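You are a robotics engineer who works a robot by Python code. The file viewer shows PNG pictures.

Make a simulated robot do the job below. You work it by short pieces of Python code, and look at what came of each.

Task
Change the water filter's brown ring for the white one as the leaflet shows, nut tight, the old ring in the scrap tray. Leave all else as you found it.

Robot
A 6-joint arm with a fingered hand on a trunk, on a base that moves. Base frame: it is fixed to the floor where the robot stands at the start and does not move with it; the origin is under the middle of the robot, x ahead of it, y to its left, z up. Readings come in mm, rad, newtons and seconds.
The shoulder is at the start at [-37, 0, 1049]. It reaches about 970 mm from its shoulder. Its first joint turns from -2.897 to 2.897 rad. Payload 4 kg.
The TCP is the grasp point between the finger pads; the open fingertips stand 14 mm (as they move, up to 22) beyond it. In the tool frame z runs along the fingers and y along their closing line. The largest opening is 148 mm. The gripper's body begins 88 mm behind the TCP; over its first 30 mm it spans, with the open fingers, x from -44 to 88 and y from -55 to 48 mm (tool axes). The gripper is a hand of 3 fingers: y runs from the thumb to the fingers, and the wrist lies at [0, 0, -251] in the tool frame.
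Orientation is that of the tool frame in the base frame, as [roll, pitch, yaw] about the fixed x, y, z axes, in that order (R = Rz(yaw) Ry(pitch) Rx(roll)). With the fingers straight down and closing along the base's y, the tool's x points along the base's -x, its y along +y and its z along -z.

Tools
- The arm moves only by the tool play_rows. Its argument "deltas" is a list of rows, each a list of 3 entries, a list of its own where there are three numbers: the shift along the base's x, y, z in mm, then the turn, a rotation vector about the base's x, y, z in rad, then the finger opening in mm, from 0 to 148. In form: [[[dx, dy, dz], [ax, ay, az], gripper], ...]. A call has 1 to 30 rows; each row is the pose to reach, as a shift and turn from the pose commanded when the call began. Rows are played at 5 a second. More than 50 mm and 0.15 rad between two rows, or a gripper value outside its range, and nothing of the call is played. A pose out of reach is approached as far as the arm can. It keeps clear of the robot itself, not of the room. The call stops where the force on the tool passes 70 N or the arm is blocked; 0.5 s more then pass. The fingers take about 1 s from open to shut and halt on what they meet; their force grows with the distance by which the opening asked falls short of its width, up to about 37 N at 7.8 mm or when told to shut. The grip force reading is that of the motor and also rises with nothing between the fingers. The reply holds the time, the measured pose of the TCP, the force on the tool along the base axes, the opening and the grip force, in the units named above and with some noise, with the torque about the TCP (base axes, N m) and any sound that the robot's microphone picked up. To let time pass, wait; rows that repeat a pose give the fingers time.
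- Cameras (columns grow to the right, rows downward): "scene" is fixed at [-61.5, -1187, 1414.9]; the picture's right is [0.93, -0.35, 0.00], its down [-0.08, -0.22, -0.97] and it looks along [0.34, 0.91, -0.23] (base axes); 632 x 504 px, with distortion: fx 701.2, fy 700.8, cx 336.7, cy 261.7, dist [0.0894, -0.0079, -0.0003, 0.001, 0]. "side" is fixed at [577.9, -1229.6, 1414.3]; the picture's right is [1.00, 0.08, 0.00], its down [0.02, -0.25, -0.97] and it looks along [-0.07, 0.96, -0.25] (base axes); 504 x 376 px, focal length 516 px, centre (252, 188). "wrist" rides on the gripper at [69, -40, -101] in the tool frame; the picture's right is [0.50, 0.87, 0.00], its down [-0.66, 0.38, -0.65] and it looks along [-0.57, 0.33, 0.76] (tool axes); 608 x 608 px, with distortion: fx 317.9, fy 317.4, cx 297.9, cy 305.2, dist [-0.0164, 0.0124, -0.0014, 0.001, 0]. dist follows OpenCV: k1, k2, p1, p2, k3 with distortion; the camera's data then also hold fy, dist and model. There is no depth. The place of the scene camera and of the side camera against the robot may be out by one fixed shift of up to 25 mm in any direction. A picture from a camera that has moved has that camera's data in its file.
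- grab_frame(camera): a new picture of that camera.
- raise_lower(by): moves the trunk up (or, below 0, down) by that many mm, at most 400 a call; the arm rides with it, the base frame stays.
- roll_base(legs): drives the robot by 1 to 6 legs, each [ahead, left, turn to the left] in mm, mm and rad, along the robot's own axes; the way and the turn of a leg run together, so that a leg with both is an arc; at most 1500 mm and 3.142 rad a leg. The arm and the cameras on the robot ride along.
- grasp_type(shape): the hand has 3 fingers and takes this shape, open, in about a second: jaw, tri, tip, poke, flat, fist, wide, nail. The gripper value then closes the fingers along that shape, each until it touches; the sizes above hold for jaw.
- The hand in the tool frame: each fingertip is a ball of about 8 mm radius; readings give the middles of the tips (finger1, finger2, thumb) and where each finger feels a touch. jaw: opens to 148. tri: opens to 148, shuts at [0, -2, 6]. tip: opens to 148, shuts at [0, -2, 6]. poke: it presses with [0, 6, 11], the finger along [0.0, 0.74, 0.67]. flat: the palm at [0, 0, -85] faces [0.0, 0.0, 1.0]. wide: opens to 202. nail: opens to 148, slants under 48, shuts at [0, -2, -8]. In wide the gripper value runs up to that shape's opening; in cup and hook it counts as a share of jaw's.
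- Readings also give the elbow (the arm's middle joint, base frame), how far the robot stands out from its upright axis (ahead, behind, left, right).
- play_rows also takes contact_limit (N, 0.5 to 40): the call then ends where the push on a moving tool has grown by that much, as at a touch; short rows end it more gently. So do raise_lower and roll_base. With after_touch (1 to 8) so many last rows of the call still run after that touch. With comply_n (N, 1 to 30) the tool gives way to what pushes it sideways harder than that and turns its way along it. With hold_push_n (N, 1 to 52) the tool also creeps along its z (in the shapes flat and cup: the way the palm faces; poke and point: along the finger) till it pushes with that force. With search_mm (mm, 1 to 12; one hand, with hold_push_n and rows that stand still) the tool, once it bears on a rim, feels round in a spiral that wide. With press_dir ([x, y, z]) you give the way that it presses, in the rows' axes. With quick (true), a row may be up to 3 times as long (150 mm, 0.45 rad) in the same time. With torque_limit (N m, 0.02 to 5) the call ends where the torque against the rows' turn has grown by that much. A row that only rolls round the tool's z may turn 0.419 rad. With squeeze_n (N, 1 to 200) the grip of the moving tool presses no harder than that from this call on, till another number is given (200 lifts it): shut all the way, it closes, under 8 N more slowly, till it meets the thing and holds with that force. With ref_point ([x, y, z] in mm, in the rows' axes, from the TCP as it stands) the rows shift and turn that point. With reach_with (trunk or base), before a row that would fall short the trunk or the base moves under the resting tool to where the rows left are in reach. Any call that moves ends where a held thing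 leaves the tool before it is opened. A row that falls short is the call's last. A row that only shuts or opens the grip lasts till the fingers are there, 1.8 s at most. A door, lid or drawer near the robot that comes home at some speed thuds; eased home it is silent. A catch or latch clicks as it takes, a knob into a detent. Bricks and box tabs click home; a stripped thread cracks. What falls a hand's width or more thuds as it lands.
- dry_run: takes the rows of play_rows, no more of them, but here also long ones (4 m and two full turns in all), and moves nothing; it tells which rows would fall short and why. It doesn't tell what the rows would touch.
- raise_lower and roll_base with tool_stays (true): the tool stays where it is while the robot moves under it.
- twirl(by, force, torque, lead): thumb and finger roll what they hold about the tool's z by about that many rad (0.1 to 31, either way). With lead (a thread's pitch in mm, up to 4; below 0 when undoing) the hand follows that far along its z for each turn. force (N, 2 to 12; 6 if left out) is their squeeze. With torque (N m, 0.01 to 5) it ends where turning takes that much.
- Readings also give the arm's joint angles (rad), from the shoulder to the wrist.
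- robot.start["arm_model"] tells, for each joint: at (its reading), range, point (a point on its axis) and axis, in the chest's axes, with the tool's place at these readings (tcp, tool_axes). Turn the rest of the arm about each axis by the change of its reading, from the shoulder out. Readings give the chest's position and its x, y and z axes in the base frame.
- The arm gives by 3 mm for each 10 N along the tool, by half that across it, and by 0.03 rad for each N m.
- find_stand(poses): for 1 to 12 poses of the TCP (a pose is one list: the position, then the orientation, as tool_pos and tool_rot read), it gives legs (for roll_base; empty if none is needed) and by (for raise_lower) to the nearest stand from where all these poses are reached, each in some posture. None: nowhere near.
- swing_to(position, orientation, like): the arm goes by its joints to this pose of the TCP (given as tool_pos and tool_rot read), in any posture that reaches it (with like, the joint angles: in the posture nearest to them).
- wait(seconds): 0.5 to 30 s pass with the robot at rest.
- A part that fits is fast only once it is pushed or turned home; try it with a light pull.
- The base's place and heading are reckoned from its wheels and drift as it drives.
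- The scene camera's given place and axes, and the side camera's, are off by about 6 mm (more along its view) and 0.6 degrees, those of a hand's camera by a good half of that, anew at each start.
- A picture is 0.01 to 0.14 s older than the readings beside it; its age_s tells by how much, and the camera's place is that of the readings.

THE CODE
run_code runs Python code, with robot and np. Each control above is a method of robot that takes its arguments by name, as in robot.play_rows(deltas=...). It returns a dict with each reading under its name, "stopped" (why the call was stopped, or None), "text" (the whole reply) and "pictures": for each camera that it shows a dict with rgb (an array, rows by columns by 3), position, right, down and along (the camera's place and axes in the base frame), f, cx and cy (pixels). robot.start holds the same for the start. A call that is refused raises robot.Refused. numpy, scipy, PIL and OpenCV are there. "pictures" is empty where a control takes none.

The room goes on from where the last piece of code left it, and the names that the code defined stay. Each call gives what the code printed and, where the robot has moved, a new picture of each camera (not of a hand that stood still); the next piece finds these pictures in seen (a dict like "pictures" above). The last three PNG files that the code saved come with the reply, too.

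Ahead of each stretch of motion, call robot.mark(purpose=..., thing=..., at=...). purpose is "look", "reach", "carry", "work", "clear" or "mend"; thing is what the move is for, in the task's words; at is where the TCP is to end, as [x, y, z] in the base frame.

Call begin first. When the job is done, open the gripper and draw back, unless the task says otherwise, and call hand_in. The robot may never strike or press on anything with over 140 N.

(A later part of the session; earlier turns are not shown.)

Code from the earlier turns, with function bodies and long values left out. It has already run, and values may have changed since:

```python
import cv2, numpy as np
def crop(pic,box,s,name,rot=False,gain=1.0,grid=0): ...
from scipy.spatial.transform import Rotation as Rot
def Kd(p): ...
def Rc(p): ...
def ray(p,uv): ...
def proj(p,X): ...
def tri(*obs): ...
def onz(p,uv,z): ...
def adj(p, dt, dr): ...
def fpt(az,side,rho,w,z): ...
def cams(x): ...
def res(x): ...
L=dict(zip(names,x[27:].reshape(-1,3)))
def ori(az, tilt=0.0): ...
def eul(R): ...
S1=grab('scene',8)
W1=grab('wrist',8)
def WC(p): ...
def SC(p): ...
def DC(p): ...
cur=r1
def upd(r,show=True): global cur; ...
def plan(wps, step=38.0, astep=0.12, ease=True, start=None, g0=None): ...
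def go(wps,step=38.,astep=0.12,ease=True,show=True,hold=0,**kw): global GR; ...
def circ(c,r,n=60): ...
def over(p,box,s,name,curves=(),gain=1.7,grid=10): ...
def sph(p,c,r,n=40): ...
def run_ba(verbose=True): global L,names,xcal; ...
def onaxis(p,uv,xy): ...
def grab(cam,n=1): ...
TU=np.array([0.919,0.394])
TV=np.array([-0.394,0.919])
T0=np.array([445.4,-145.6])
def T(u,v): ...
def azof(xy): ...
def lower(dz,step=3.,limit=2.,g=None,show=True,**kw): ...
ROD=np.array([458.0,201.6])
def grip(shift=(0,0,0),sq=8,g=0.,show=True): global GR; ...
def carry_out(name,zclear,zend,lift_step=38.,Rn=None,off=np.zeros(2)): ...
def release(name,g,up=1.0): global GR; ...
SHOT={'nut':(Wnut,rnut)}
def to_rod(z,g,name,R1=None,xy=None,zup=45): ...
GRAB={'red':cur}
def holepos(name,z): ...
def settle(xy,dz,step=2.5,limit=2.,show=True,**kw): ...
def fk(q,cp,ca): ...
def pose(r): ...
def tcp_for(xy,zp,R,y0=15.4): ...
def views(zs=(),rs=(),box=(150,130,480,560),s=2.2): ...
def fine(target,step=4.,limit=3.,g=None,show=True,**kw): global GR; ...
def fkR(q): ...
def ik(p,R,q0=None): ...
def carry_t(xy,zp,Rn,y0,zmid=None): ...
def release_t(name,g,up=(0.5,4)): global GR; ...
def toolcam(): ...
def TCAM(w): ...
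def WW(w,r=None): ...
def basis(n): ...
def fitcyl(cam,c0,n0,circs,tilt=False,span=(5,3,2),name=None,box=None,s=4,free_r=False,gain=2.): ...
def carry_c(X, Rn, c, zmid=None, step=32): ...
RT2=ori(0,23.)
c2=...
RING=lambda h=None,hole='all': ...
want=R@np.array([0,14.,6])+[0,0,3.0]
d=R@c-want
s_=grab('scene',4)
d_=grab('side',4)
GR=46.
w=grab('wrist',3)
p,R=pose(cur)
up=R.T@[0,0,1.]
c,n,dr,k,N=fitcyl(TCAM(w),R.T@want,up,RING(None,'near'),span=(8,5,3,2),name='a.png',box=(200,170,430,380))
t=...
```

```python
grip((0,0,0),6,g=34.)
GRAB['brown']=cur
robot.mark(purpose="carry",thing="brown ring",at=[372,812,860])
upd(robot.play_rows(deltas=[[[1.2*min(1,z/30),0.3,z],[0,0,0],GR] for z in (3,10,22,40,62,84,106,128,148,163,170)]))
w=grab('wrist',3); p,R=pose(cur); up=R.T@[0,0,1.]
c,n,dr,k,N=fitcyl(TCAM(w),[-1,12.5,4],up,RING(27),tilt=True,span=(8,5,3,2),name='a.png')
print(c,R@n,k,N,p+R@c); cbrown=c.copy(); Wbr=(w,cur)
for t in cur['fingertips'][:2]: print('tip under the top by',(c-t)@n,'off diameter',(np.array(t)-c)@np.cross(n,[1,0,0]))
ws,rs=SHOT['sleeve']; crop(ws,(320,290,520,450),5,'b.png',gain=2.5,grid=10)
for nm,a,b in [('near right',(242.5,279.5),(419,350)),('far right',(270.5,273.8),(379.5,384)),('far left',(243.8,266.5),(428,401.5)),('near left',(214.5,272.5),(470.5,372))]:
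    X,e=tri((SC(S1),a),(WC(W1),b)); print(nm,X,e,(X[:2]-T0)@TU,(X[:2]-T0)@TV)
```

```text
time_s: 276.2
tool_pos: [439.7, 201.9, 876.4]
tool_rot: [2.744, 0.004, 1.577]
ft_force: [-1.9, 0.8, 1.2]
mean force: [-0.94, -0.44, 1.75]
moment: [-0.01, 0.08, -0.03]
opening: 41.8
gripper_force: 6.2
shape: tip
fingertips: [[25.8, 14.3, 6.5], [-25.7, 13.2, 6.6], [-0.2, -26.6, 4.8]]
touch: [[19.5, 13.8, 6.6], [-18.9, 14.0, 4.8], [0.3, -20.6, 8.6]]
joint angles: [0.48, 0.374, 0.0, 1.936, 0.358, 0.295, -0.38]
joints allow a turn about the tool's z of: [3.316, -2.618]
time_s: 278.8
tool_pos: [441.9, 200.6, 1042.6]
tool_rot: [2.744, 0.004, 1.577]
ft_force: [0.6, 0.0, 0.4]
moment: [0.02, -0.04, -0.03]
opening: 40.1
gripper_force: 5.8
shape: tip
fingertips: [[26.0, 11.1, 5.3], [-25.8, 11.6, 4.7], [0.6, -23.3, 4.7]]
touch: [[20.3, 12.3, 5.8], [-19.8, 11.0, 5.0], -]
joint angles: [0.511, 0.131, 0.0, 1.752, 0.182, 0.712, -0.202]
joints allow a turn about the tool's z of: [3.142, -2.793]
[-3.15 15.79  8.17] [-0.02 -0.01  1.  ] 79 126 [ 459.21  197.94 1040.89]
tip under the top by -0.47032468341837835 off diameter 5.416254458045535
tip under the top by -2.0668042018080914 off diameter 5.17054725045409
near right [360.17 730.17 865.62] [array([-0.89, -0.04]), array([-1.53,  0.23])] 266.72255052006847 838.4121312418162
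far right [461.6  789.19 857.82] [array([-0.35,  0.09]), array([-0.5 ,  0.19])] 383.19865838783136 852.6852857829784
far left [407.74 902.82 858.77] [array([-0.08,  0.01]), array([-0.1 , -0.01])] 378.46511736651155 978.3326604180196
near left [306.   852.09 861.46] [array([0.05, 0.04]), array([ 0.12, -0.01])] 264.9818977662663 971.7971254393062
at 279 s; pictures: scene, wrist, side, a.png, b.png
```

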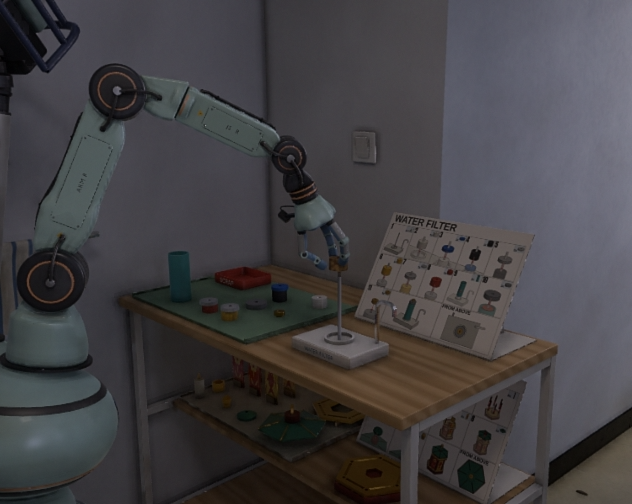

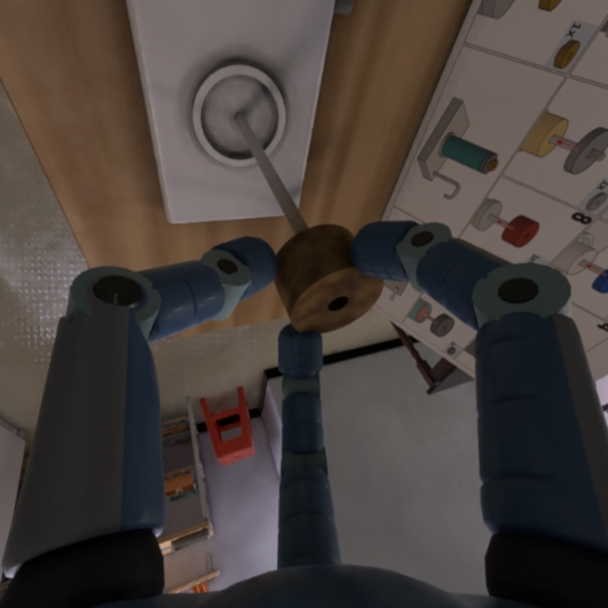

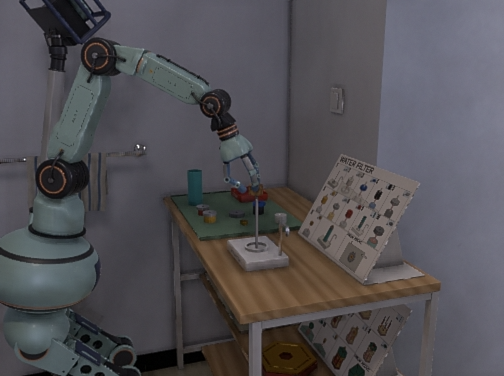

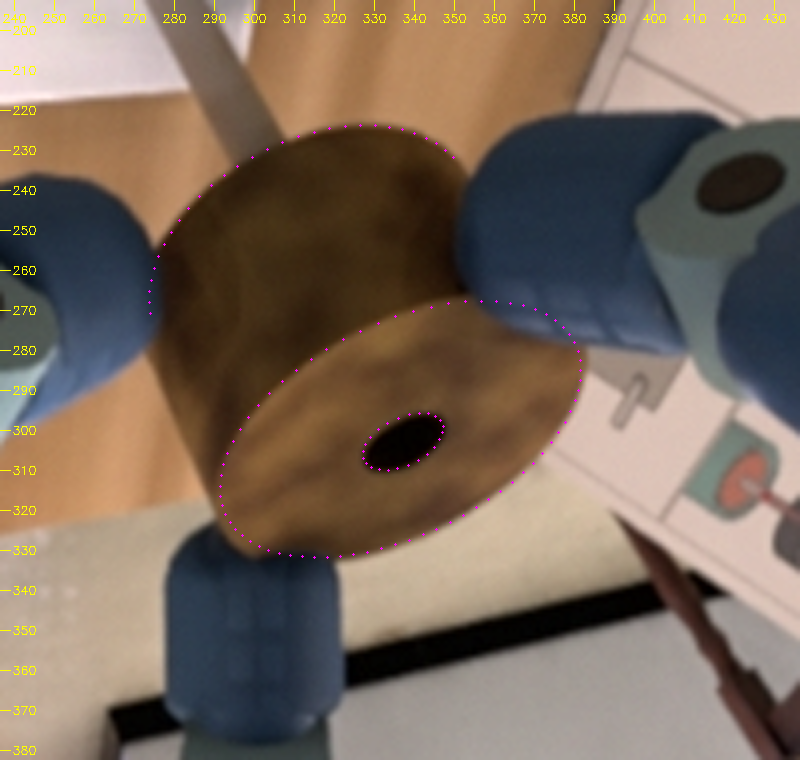

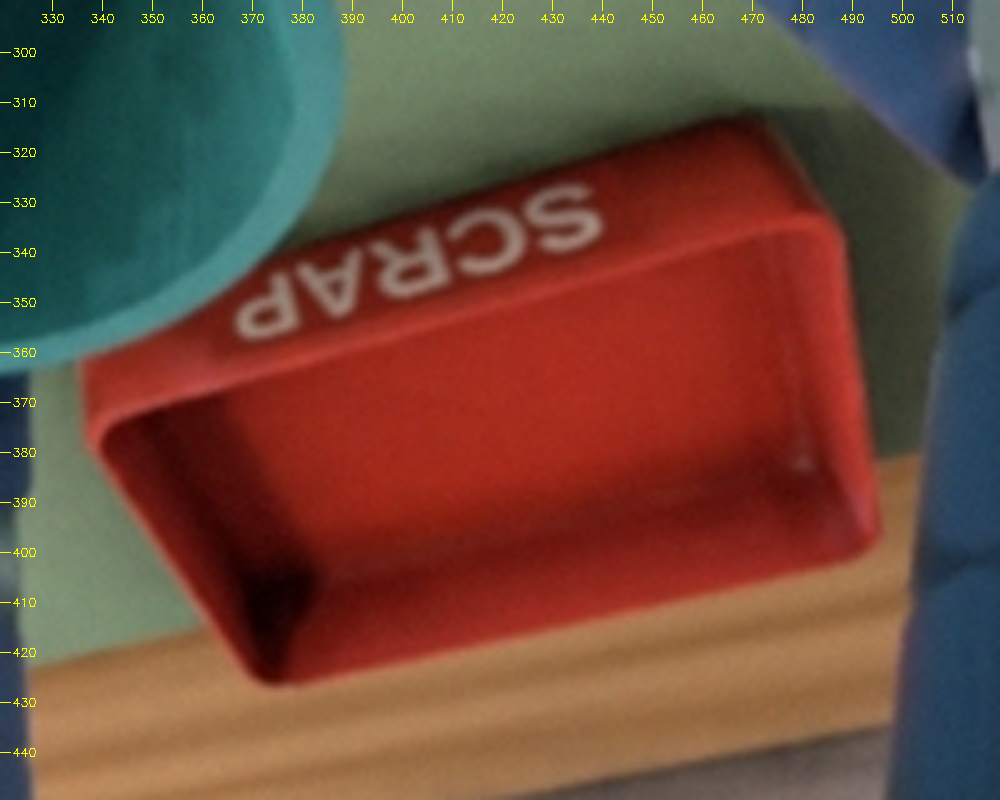

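```python
XT=T(338,918); RTR=ori(54,22.)
cpin=np.array([0,11.4,5.])
print(ik(np.r_[XT,858]-RTR@cpin,RTR))
carry_c([*XT,880],RTR,cpin,step=36)
w=grab('wrist',2); s_=grab('scene',4)
crop(w,(60,80,560,500),2,'a.png',gain=2.2);crop(s_,(195,225,295,305),9,'b.png',gain=2)
```

```text
(array([-0.45,  0.95,  0.  ,  0.82, -0.05,  0.82, -0.07]), np.float64(7.389851328978471e-13))
time_s: 283.7
tool_pos: [386.8, 821.5, 881.0]
tool_rot: [2.752, -0.004, 2.511]
ft_force: [0.3, 1.3, -0.7]
moment: [-0.03, 0.01, 0.01]
opening: 40.1
gripper_force: 6.2
shape: tip
fingertips: [[26.0, 11.1, 5.3], [-25.8, 11.6, 4.7], [0.6, -23.3, 4.7]]
touch: [[20.4, 12.8, 6.4], [-19.9, 10.8, 4.8], -]
joint angles: [-0.456, 0.925, 0.0, 0.812, -0.047, 0.857, -0.077]
joints allow a turn about the tool's z of: [2.967, -2.793]
at 284 s; pictures: scene, wrist, side, a.png, b.png
```

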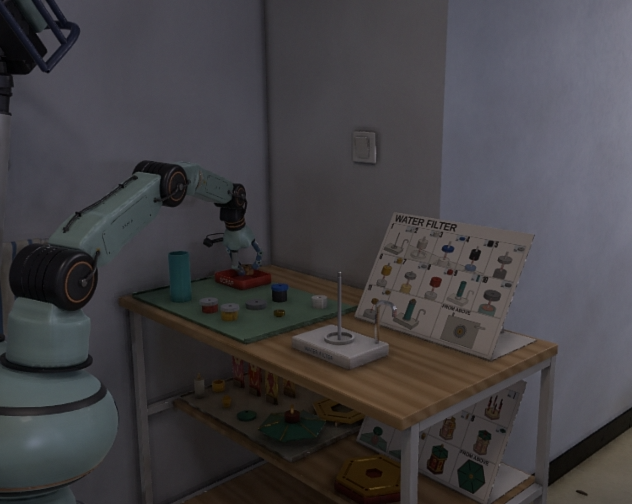

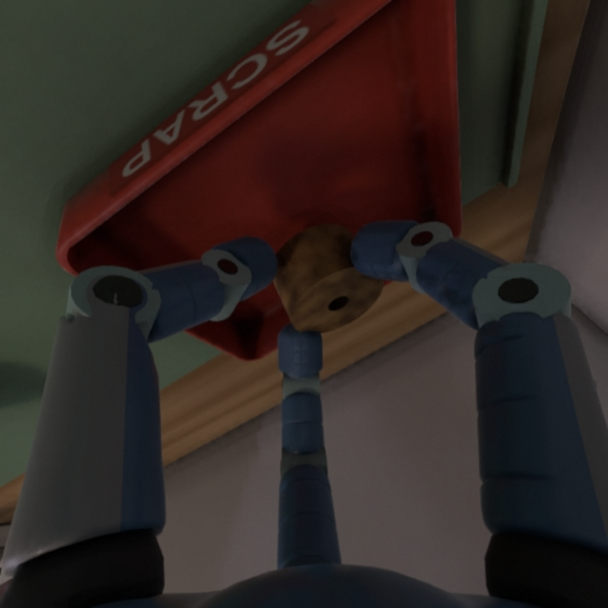

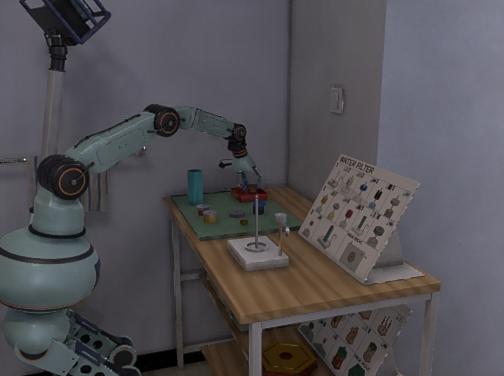

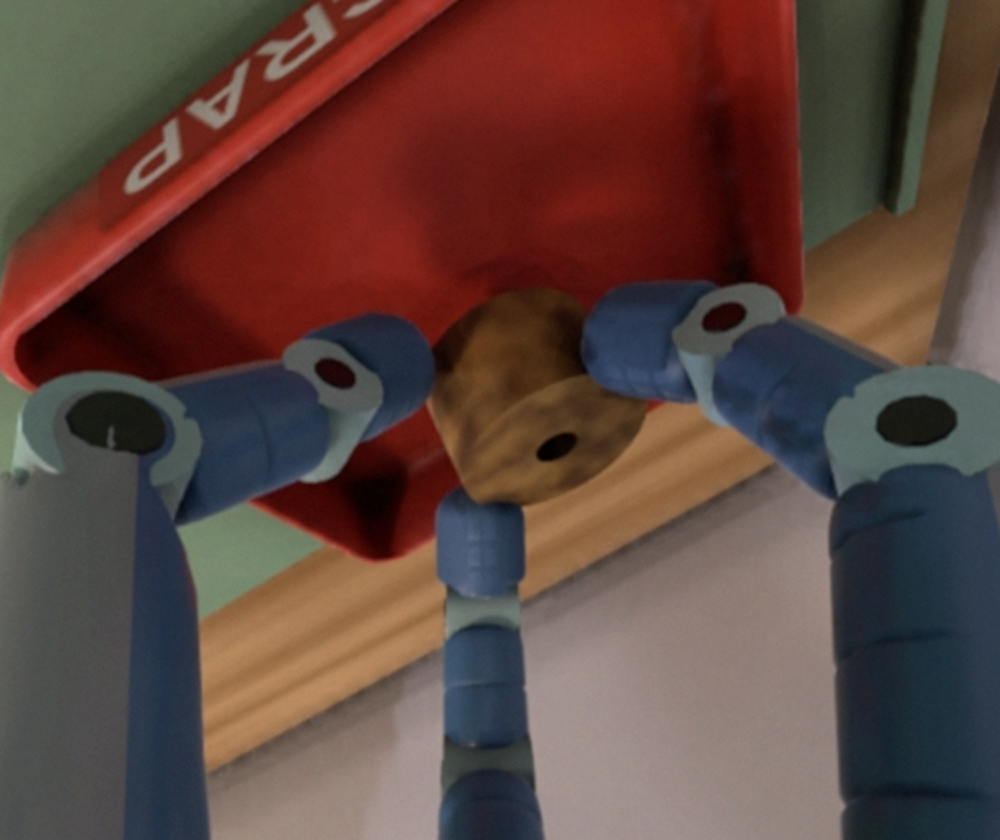

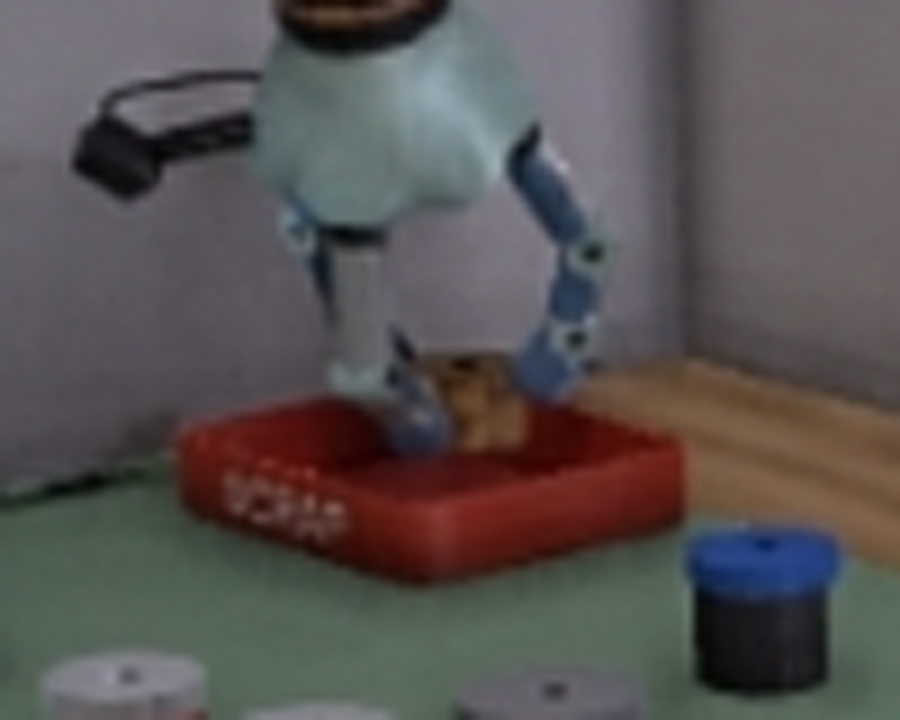

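```python
for uv in [(62,258),(249,359),(461,235)]:
    X=onz(WW(w),uv,858); print((X[:2]-T0)@TU,(X[:2]-T0)@TV)
lower(24,3,2.)
w=grab('wrist',2); s_=grab('scene',4)
crop(w,(60,80,560,500),2,'a.png',gain=2.2);crop(s_,(195,225,295,305),9,'b.png',gain=2)
```

```text
272.3960786254523 854.7247936288326
380.01508508469345 854.3973335677762
381.7219345684285 987.4191350337929
time_s: 285.8
tool_pos: [386.7, 820.9, 858.2]
tool_rot: [2.75, -0.003, 2.511]
ft_force: [-0.3, 0.1, 1.9]
moment: [-0.03, -0.01, 0.0]
opening: 39.9
gripper_force: 6.4
shape: tip
fingertips: [[26.0, 11.1, 5.3], [-25.8, 11.6, 4.7], [0.6, -23.3, 4.7]]
touch: [[20.3, 12.7, 5.9], [-20.0, 11.0, 5.5], -]
joint angles: [-0.452, 0.949, 0.0, 0.833, -0.047, 0.81, -0.079]
joints allow a turn about the tool's z of: [2.967, -2.793]
at 286 s; pictures: scene, wrist, side, a.png, b.png
```

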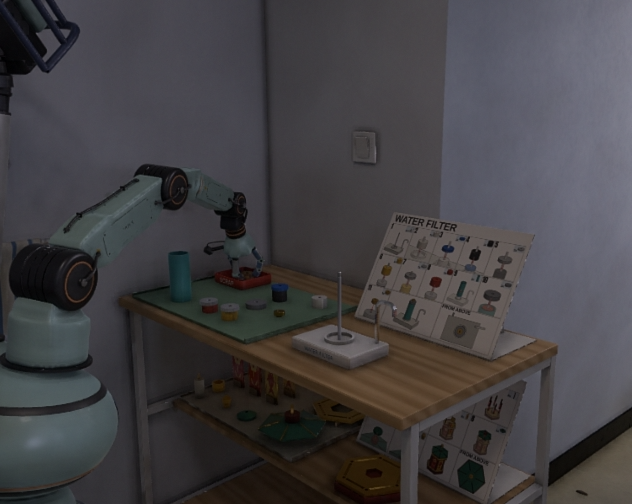

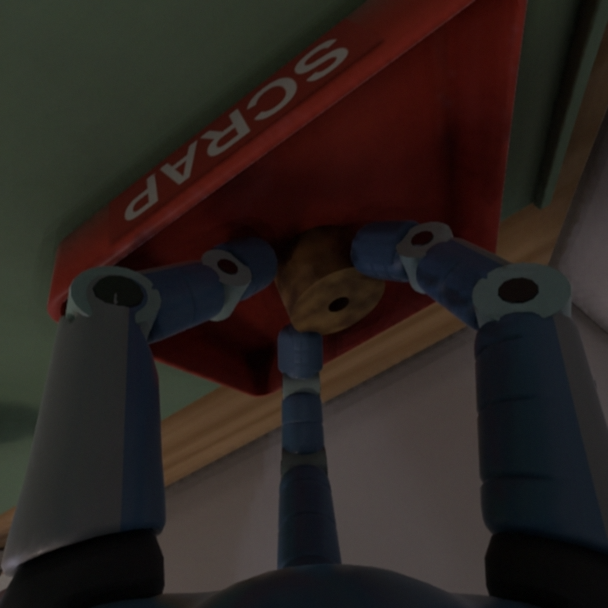

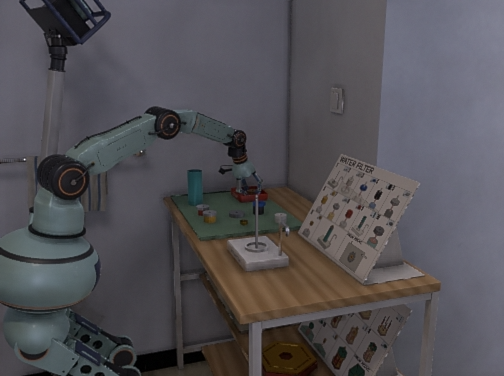

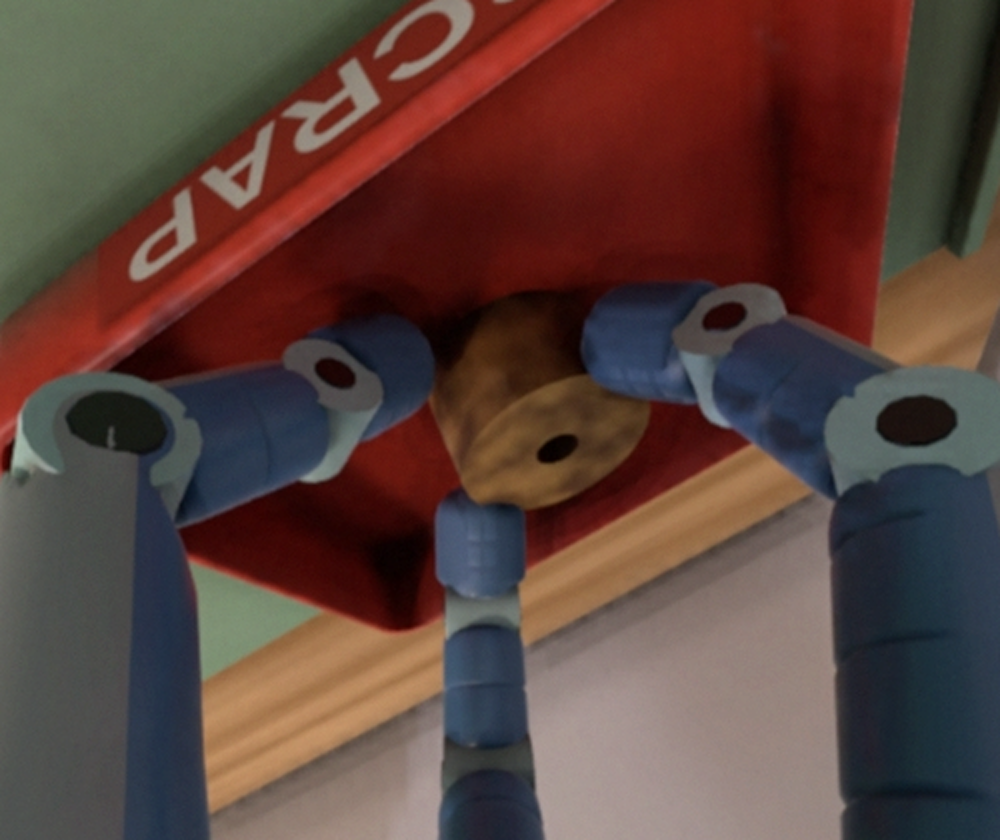

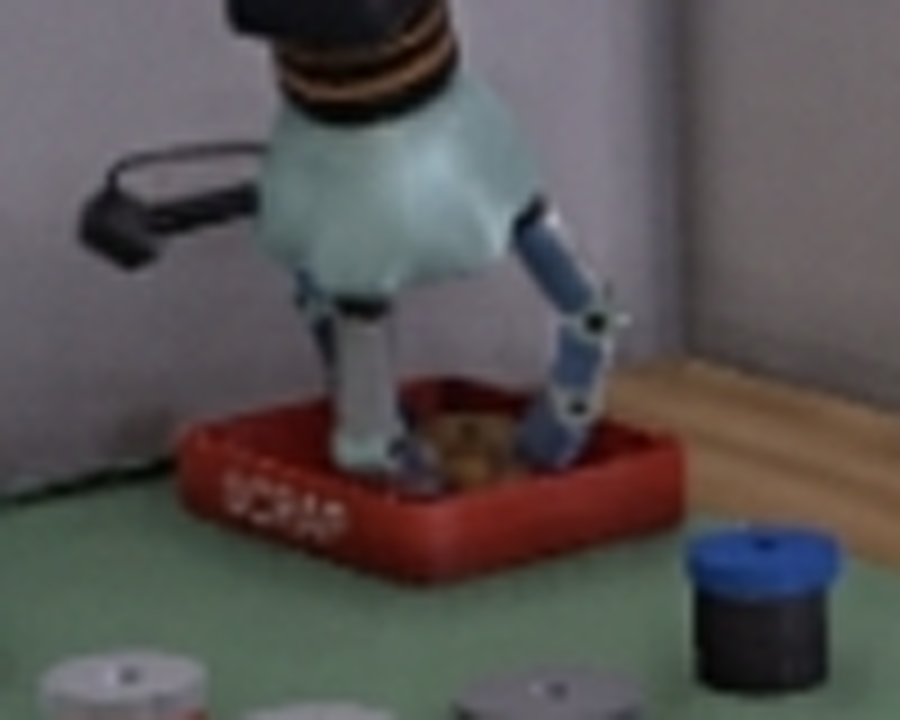

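```python
release_t('brown',51,up=(1.5,7))
p,R=pose(cur)
XW=L['ring'][:2].copy(); RW=ori(azof(XW),21.)
t=tcp_for(XW,853,RW,14.5)
robot.mark(purpose="reach",thing="white ring",at=t.tolist())
rv=Rot.from_matrix(RW@R.T).as_rotvec(); Rf=lambda f:Rot.from_rotvec(f*rv).as_matrix()@R
go([(p+[0,0,32],R,51),([*(p[:2]*0.75+t[:2]*0.25),935],Rf(.25),54),([*(p[:2]*0.2+t[:2]*0.8),925],Rf(.85),56),(t+[0,0,40],RW,56),(t+[0,0,18],RW,56)])
w=grab('wrist',3); p,R=pose(cur); up=R.T@[0,0,1.]
c,n,dr,k,N=fitcyl(TCAM(w),R.T@(np.r_[XW,856]-p),up,RING(),span=(10,7,4,3,2),name='a.png',gain=1.6)
print(c,k,N,p+R@c)
s_=grab('scene',4);crop(s_,(195,235,345,325),7,'b.png',gain=2)
```

```text
time_s: 289.3
tool_pos: [508.4, 509.8, 871.8]
tool_rot: [2.779, 0.003, 1.993]
ft_force: [0.4, 0.1, -1.0]
moment: [0.0, 0.03, 0.0]
opening: 55.8
gripper_force: 0.0
shape: tip
fingertips: [[31.1, 17.8, 5.7], [-30.7, 17.9, 6.1], [0.9, -36.1, 6.0]]
joint angles: [-0.016, 0.639, 0.0, 1.372, -0.012, 0.588, 0.007]
joints allow a turn about the tool's z of: [2.967, -2.967]
[ 2.6   7.76 18.42] 77 96 [519.54 517.76 857.54]
at 289 s; pictures: scene, wrist, side, a.png, b.png
```

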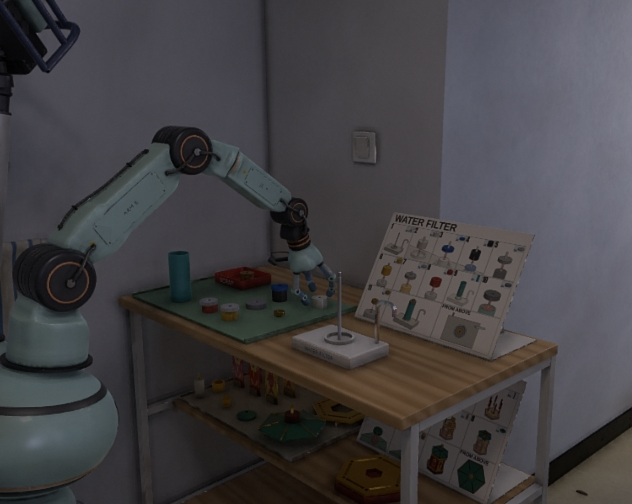

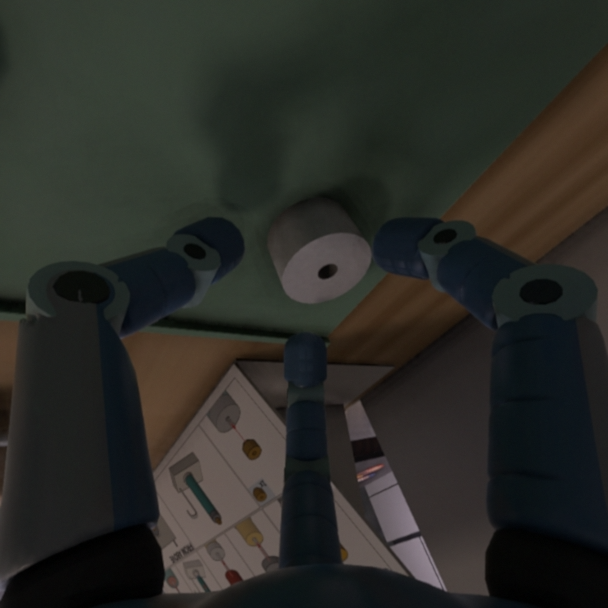

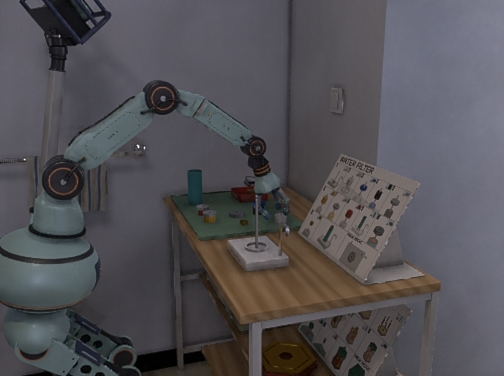

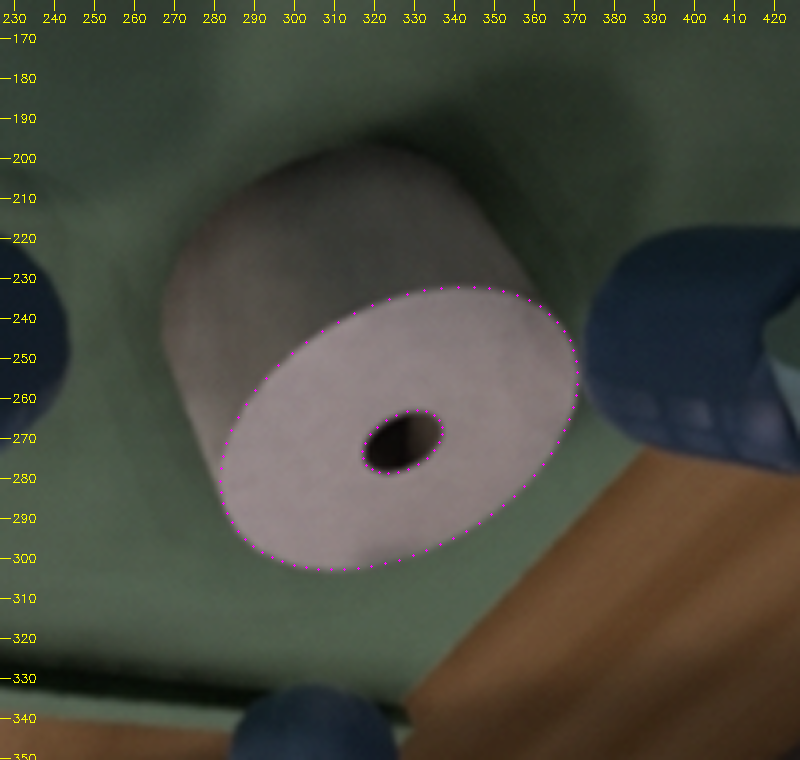

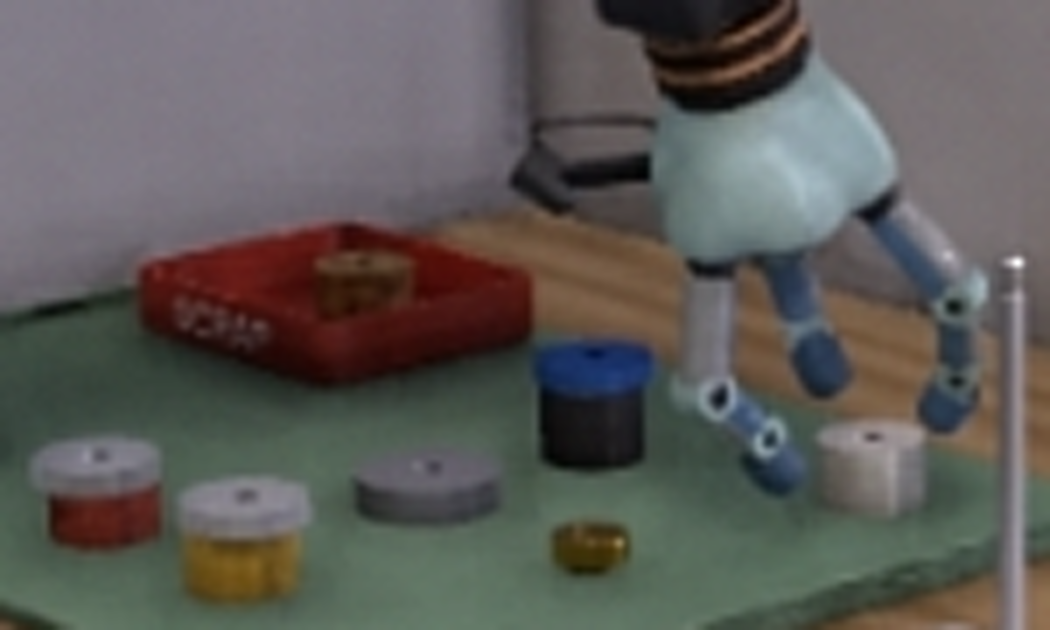

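```python
XWt=np.array([520.4,517.1,856.5])
want=R@np.array([0,14.5,6])+[0,0,3.0]
d=XWt-want-p; print(d)
rows=[[[d[0]*.6,d[1]*.6,d[2]*.3],[0,0,0],55.],[[d[0],d[1],d[2]*.6],[0,0,0],53.],[[d[0],d[1],d[2]*.85],[0,0,0],51.],[d.tolist(),[0,0,0],48.]]
upd(robot.play_rows(deltas=[[[float(v) for v in a],b,g] for a,b,g in rows],contact_limit=9)); GR=48.
w=grab('wrist',3); p,R=pose(cur); up=R.T@[0,0,1.]
c,n,dr,k,N=fitcyl(TCAM(w),R.T@want,up,[(0,20.1,'all'),(0,4.5,'all')],span=(8,5,3,2),name='a.png',gain=1.6)
print(c,k,N,p+R@c,R@c-want)
for t in cur['fingertips'][:2]: print('tip under the top by',(c-t)@n,'off diameter',(np.array(t)-c)@np.cross(n,[1,0,0]))
```

```text
[ -1.92   0.9  -18.04]
time_s: 290.6
tool_pos: [507.4, 510.1, 855.6]
tool_rot: [2.779, 0.003, 1.995]
ft_force: [-1.7, 0.8, 2.2]
moment: [0.02, 0.11, 0.02]
opening: 48.5
gripper_force: 0.2
shape: tip
fingertips: [[28.4, 16.5, 6.6], [-29.5, 16.2, 6.2], [0.0, -32.5, 5.9]]
touch: [[22.3, 13.8, 6.4], -, [1.1, -34.2, 15.6]]
joint angles: [-0.016, 0.663, 0.0, 1.379, -0.012, 0.555, 0.007]
joints allow a turn about the tool's z of: [2.967, -2.967]
[ 0.34 13.71  4.61] 71 96 [520.78 516.34 856.26] [-1.28 -0.16 -1.98]
tip under the top by 0.9595569343518205 off diameter -3.3169483984859007
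tip under the top by 0.5182615472310323 off diameter -2.894576141552049
at 291 s; pictures: scene, wrist, side, a.png
```

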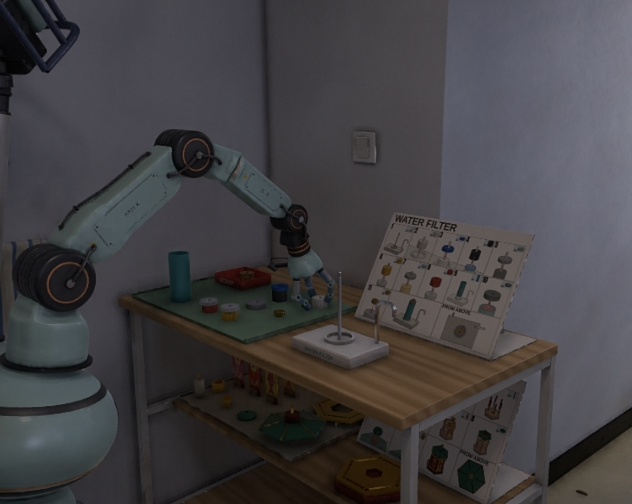

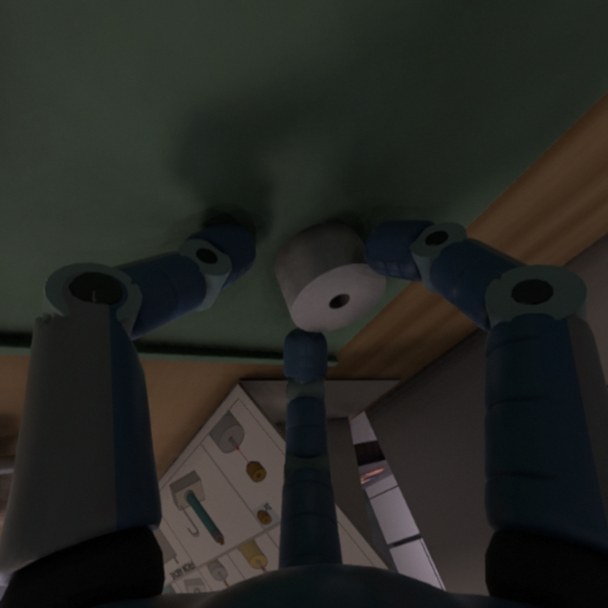

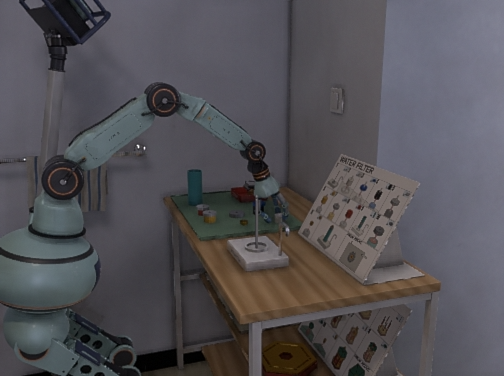

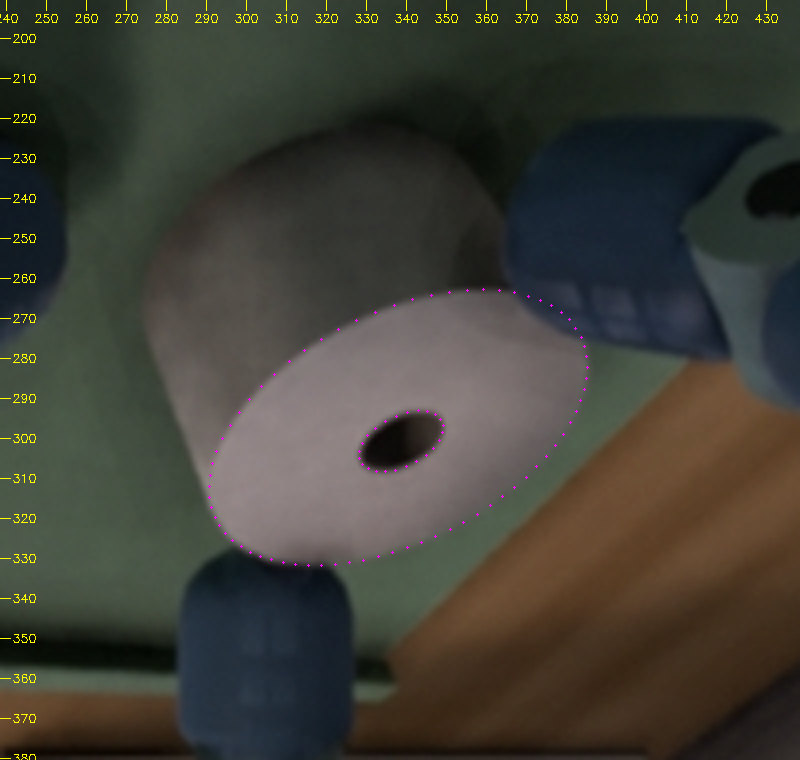

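```python
h=np.array([np.cos(np.radians(azof(XW))),np.sin(np.radians(azof(XW))),0]); lf=np.array([-h[1],h[0],0])
s=(-1.0*h+0.8*lf+[0,0,-2.8]).tolist()
upd(robot.play_rows(deltas=[[s,[0,0,0],48.],[s,[0,0,0],34.]],squeeze_n=7)); GR=34.
w=grab('wrist',3); p,R=pose(cur); up=R.T@[0,0,1.]
c,n,dr,k,N=fitcyl(TCAM(w),[0,12.5,2.5],up,[(0,20.1,'all'),(0,4.5,'all')],span=(8,5,3,2),name='a.png',gain=1.6,tilt=True)
print(c,R@n,k,N,p+R@c)
for t in cur['fingertips'][:2]: print('tip under the top by',(c-t)@n,'off diameter',(np.array(t)-c)@np.cross(n,[1,0,0]))
```

```text
time_s: 295.9
tool_pos: [506.6, 509.7, 852.7]
tool_rot: [2.777, 0.005, 1.995]
ft_force: [1.9, 1.0, 2.5]
moment: [0.03, 0.03, -0.05]
opening: 40.7
gripper_force: 6.8
shape: tip
fingertips: [[25.9, 13.2, 5.4], [-26.3, 11.9, 5.5], [0.1, -20.1, 4.2]]
touch: [[20.7, 11.6, 4.9], [-21.2, 12.5, 4.8], -]
joint angles: [-0.016, 0.667, 0.0, 1.384, -0.014, 0.548, 0.009]
joints allow a turn about the tool's z of: [2.967, -2.967]
[-0.02 11.68  0.43] [0.01 0.   1.  ] 74 96 [516.93 514.06 855.92]
tip under the top by 4.195808262871679 off diameter -3.2240825431260487
tip under the top by 4.5115051530933945 off diameter -2.0498930549482517
at 296 s; pictures: scene, wrist, side, a.png
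```

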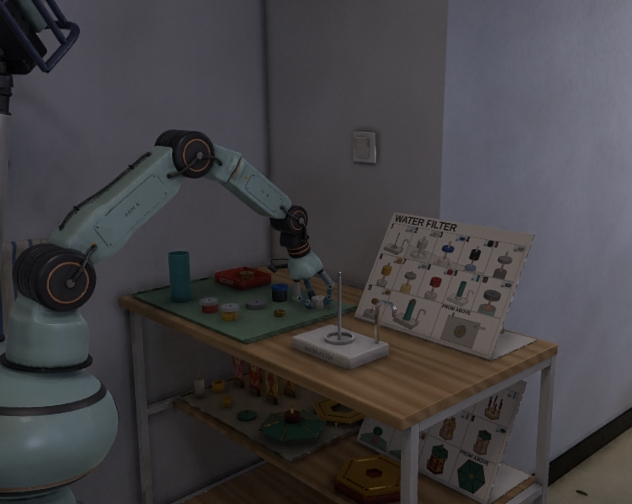

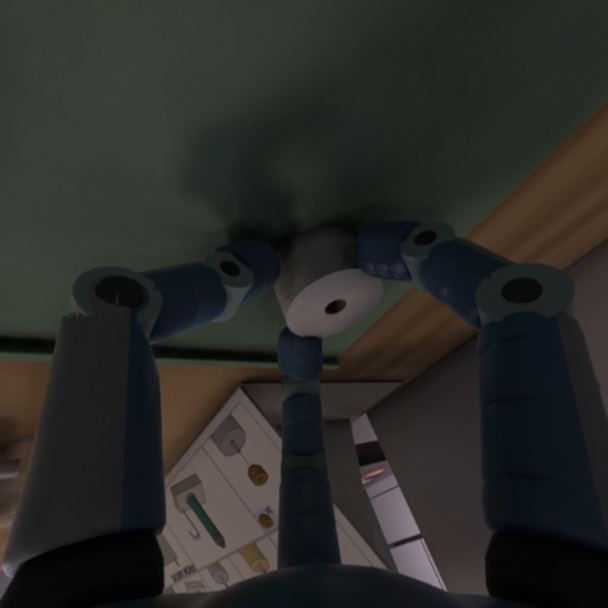

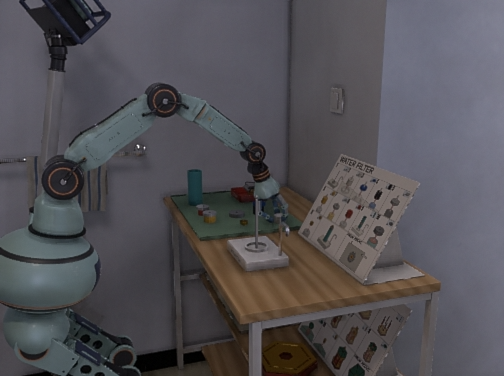

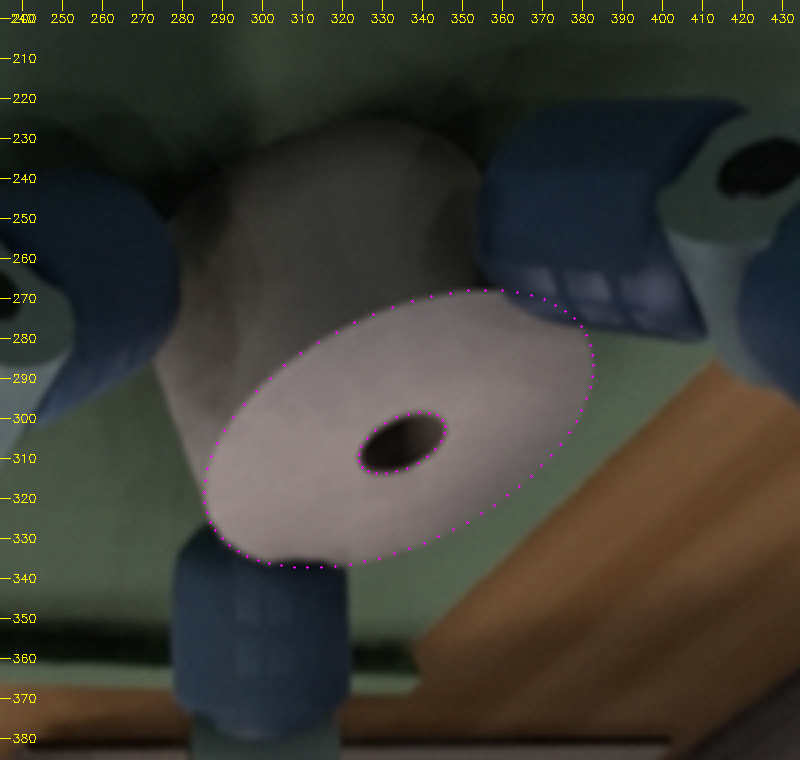

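```python
ROD=np.array([457.6,201.3]); ZTIP=1011.
def over_rod(c,ztop,R1,name,zend,step=36):
    p,R=pose(cur); t=np.r_[ROD,ztop]-R1@c
    robot.mark(purpose="carry",thing=name,at=[float(t[0]),float(t[1]),zend])
    rv=Rot.from_matrix(R1@R.T).as_rotvec(); Rf=lambda f:Rot.from_rotvec(f*rv).as_matrix()@R
    return go([(p+[0,0,30],R,GR),([*(p[:2]*0.85+t[:2]*0.15),p[2]*0.4+t[2]*0.6],Rf(.15),GR),([*(p[:2]*0.3+t[:2]*0.7),t[2]+18],Rf(.75),GR),([*(p[:2]*0.03+t[:2]*0.97),t[2]+12],R1,GR),(t,R1,GR)],step=step)
RW0=ori(0,21.)
over_rod(c,ZTIP+27+9,RW0,'white ring',878)
w=grab('wrist',4); s_=grab('scene',10); d_=grab('side',10); p,R=pose(cur); up=R.T@[0,0,1.]
c,n,dr,k,N=fitcyl(TCAM(w),c,up,[(0,20.1,'all'),(0,4.5,'all')],span=(6,4,3,2),gain=1.6,tilt=True)
print(c,R@n,k,N,p+R@c,p+R@(c-27*n))
Wq=WW(w)
over(Wq,(190,40,420,350),3.2,'a.png',[circ(p+R@c,20.1),circ(p+R@(c-27*n),20.1),circ([*ROD,ZTIP-1],4,12),circ([*ROD,960],4,12),circ([*ROD,850],4,12),circ([*ROD,856.5],33)],gain=1.4)
crop(s_,(318,245,360,290),20,'b.png',gain=1.8,grid=5);crop(d_,(240,172,274,208),24,'c.png',gain=1.6,grid=5)
```

```text
time_s: 299.6
tool_pos: [446.9, 200.9, 1043.3]
tool_rot: [2.775, -0.007, 1.57]
ft_force: [-0.7, -0.3, 0.0]
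moment: [-0.01, 0.0, 0.01]
opening: 40.3
gripper_force: 7.0
shape: tip
fingertips: [[25.5, 10.8, 4.6], [-27.5, 10.8, 5.2], [0.1, -20.1, 4.2]]
touch: [[20.8, 10.0, 5.2], [-21.0, 11.1, 5.4], -]
joint angles: [0.515, 0.161, 0.0, 1.696, 0.18, 0.768, -0.188]
joints allow a turn about the tool's z of: [3.142, -2.793]
[-0.52  9.94  0.94] [ 0.04 -0.01  1.  ] 76 96 [ 456.89  199.89 1046.1 ] [ 455.8   200.03 1019.12]
at 304 s; pictures: scene, wrist, side, a.png, b.png, c.png
```

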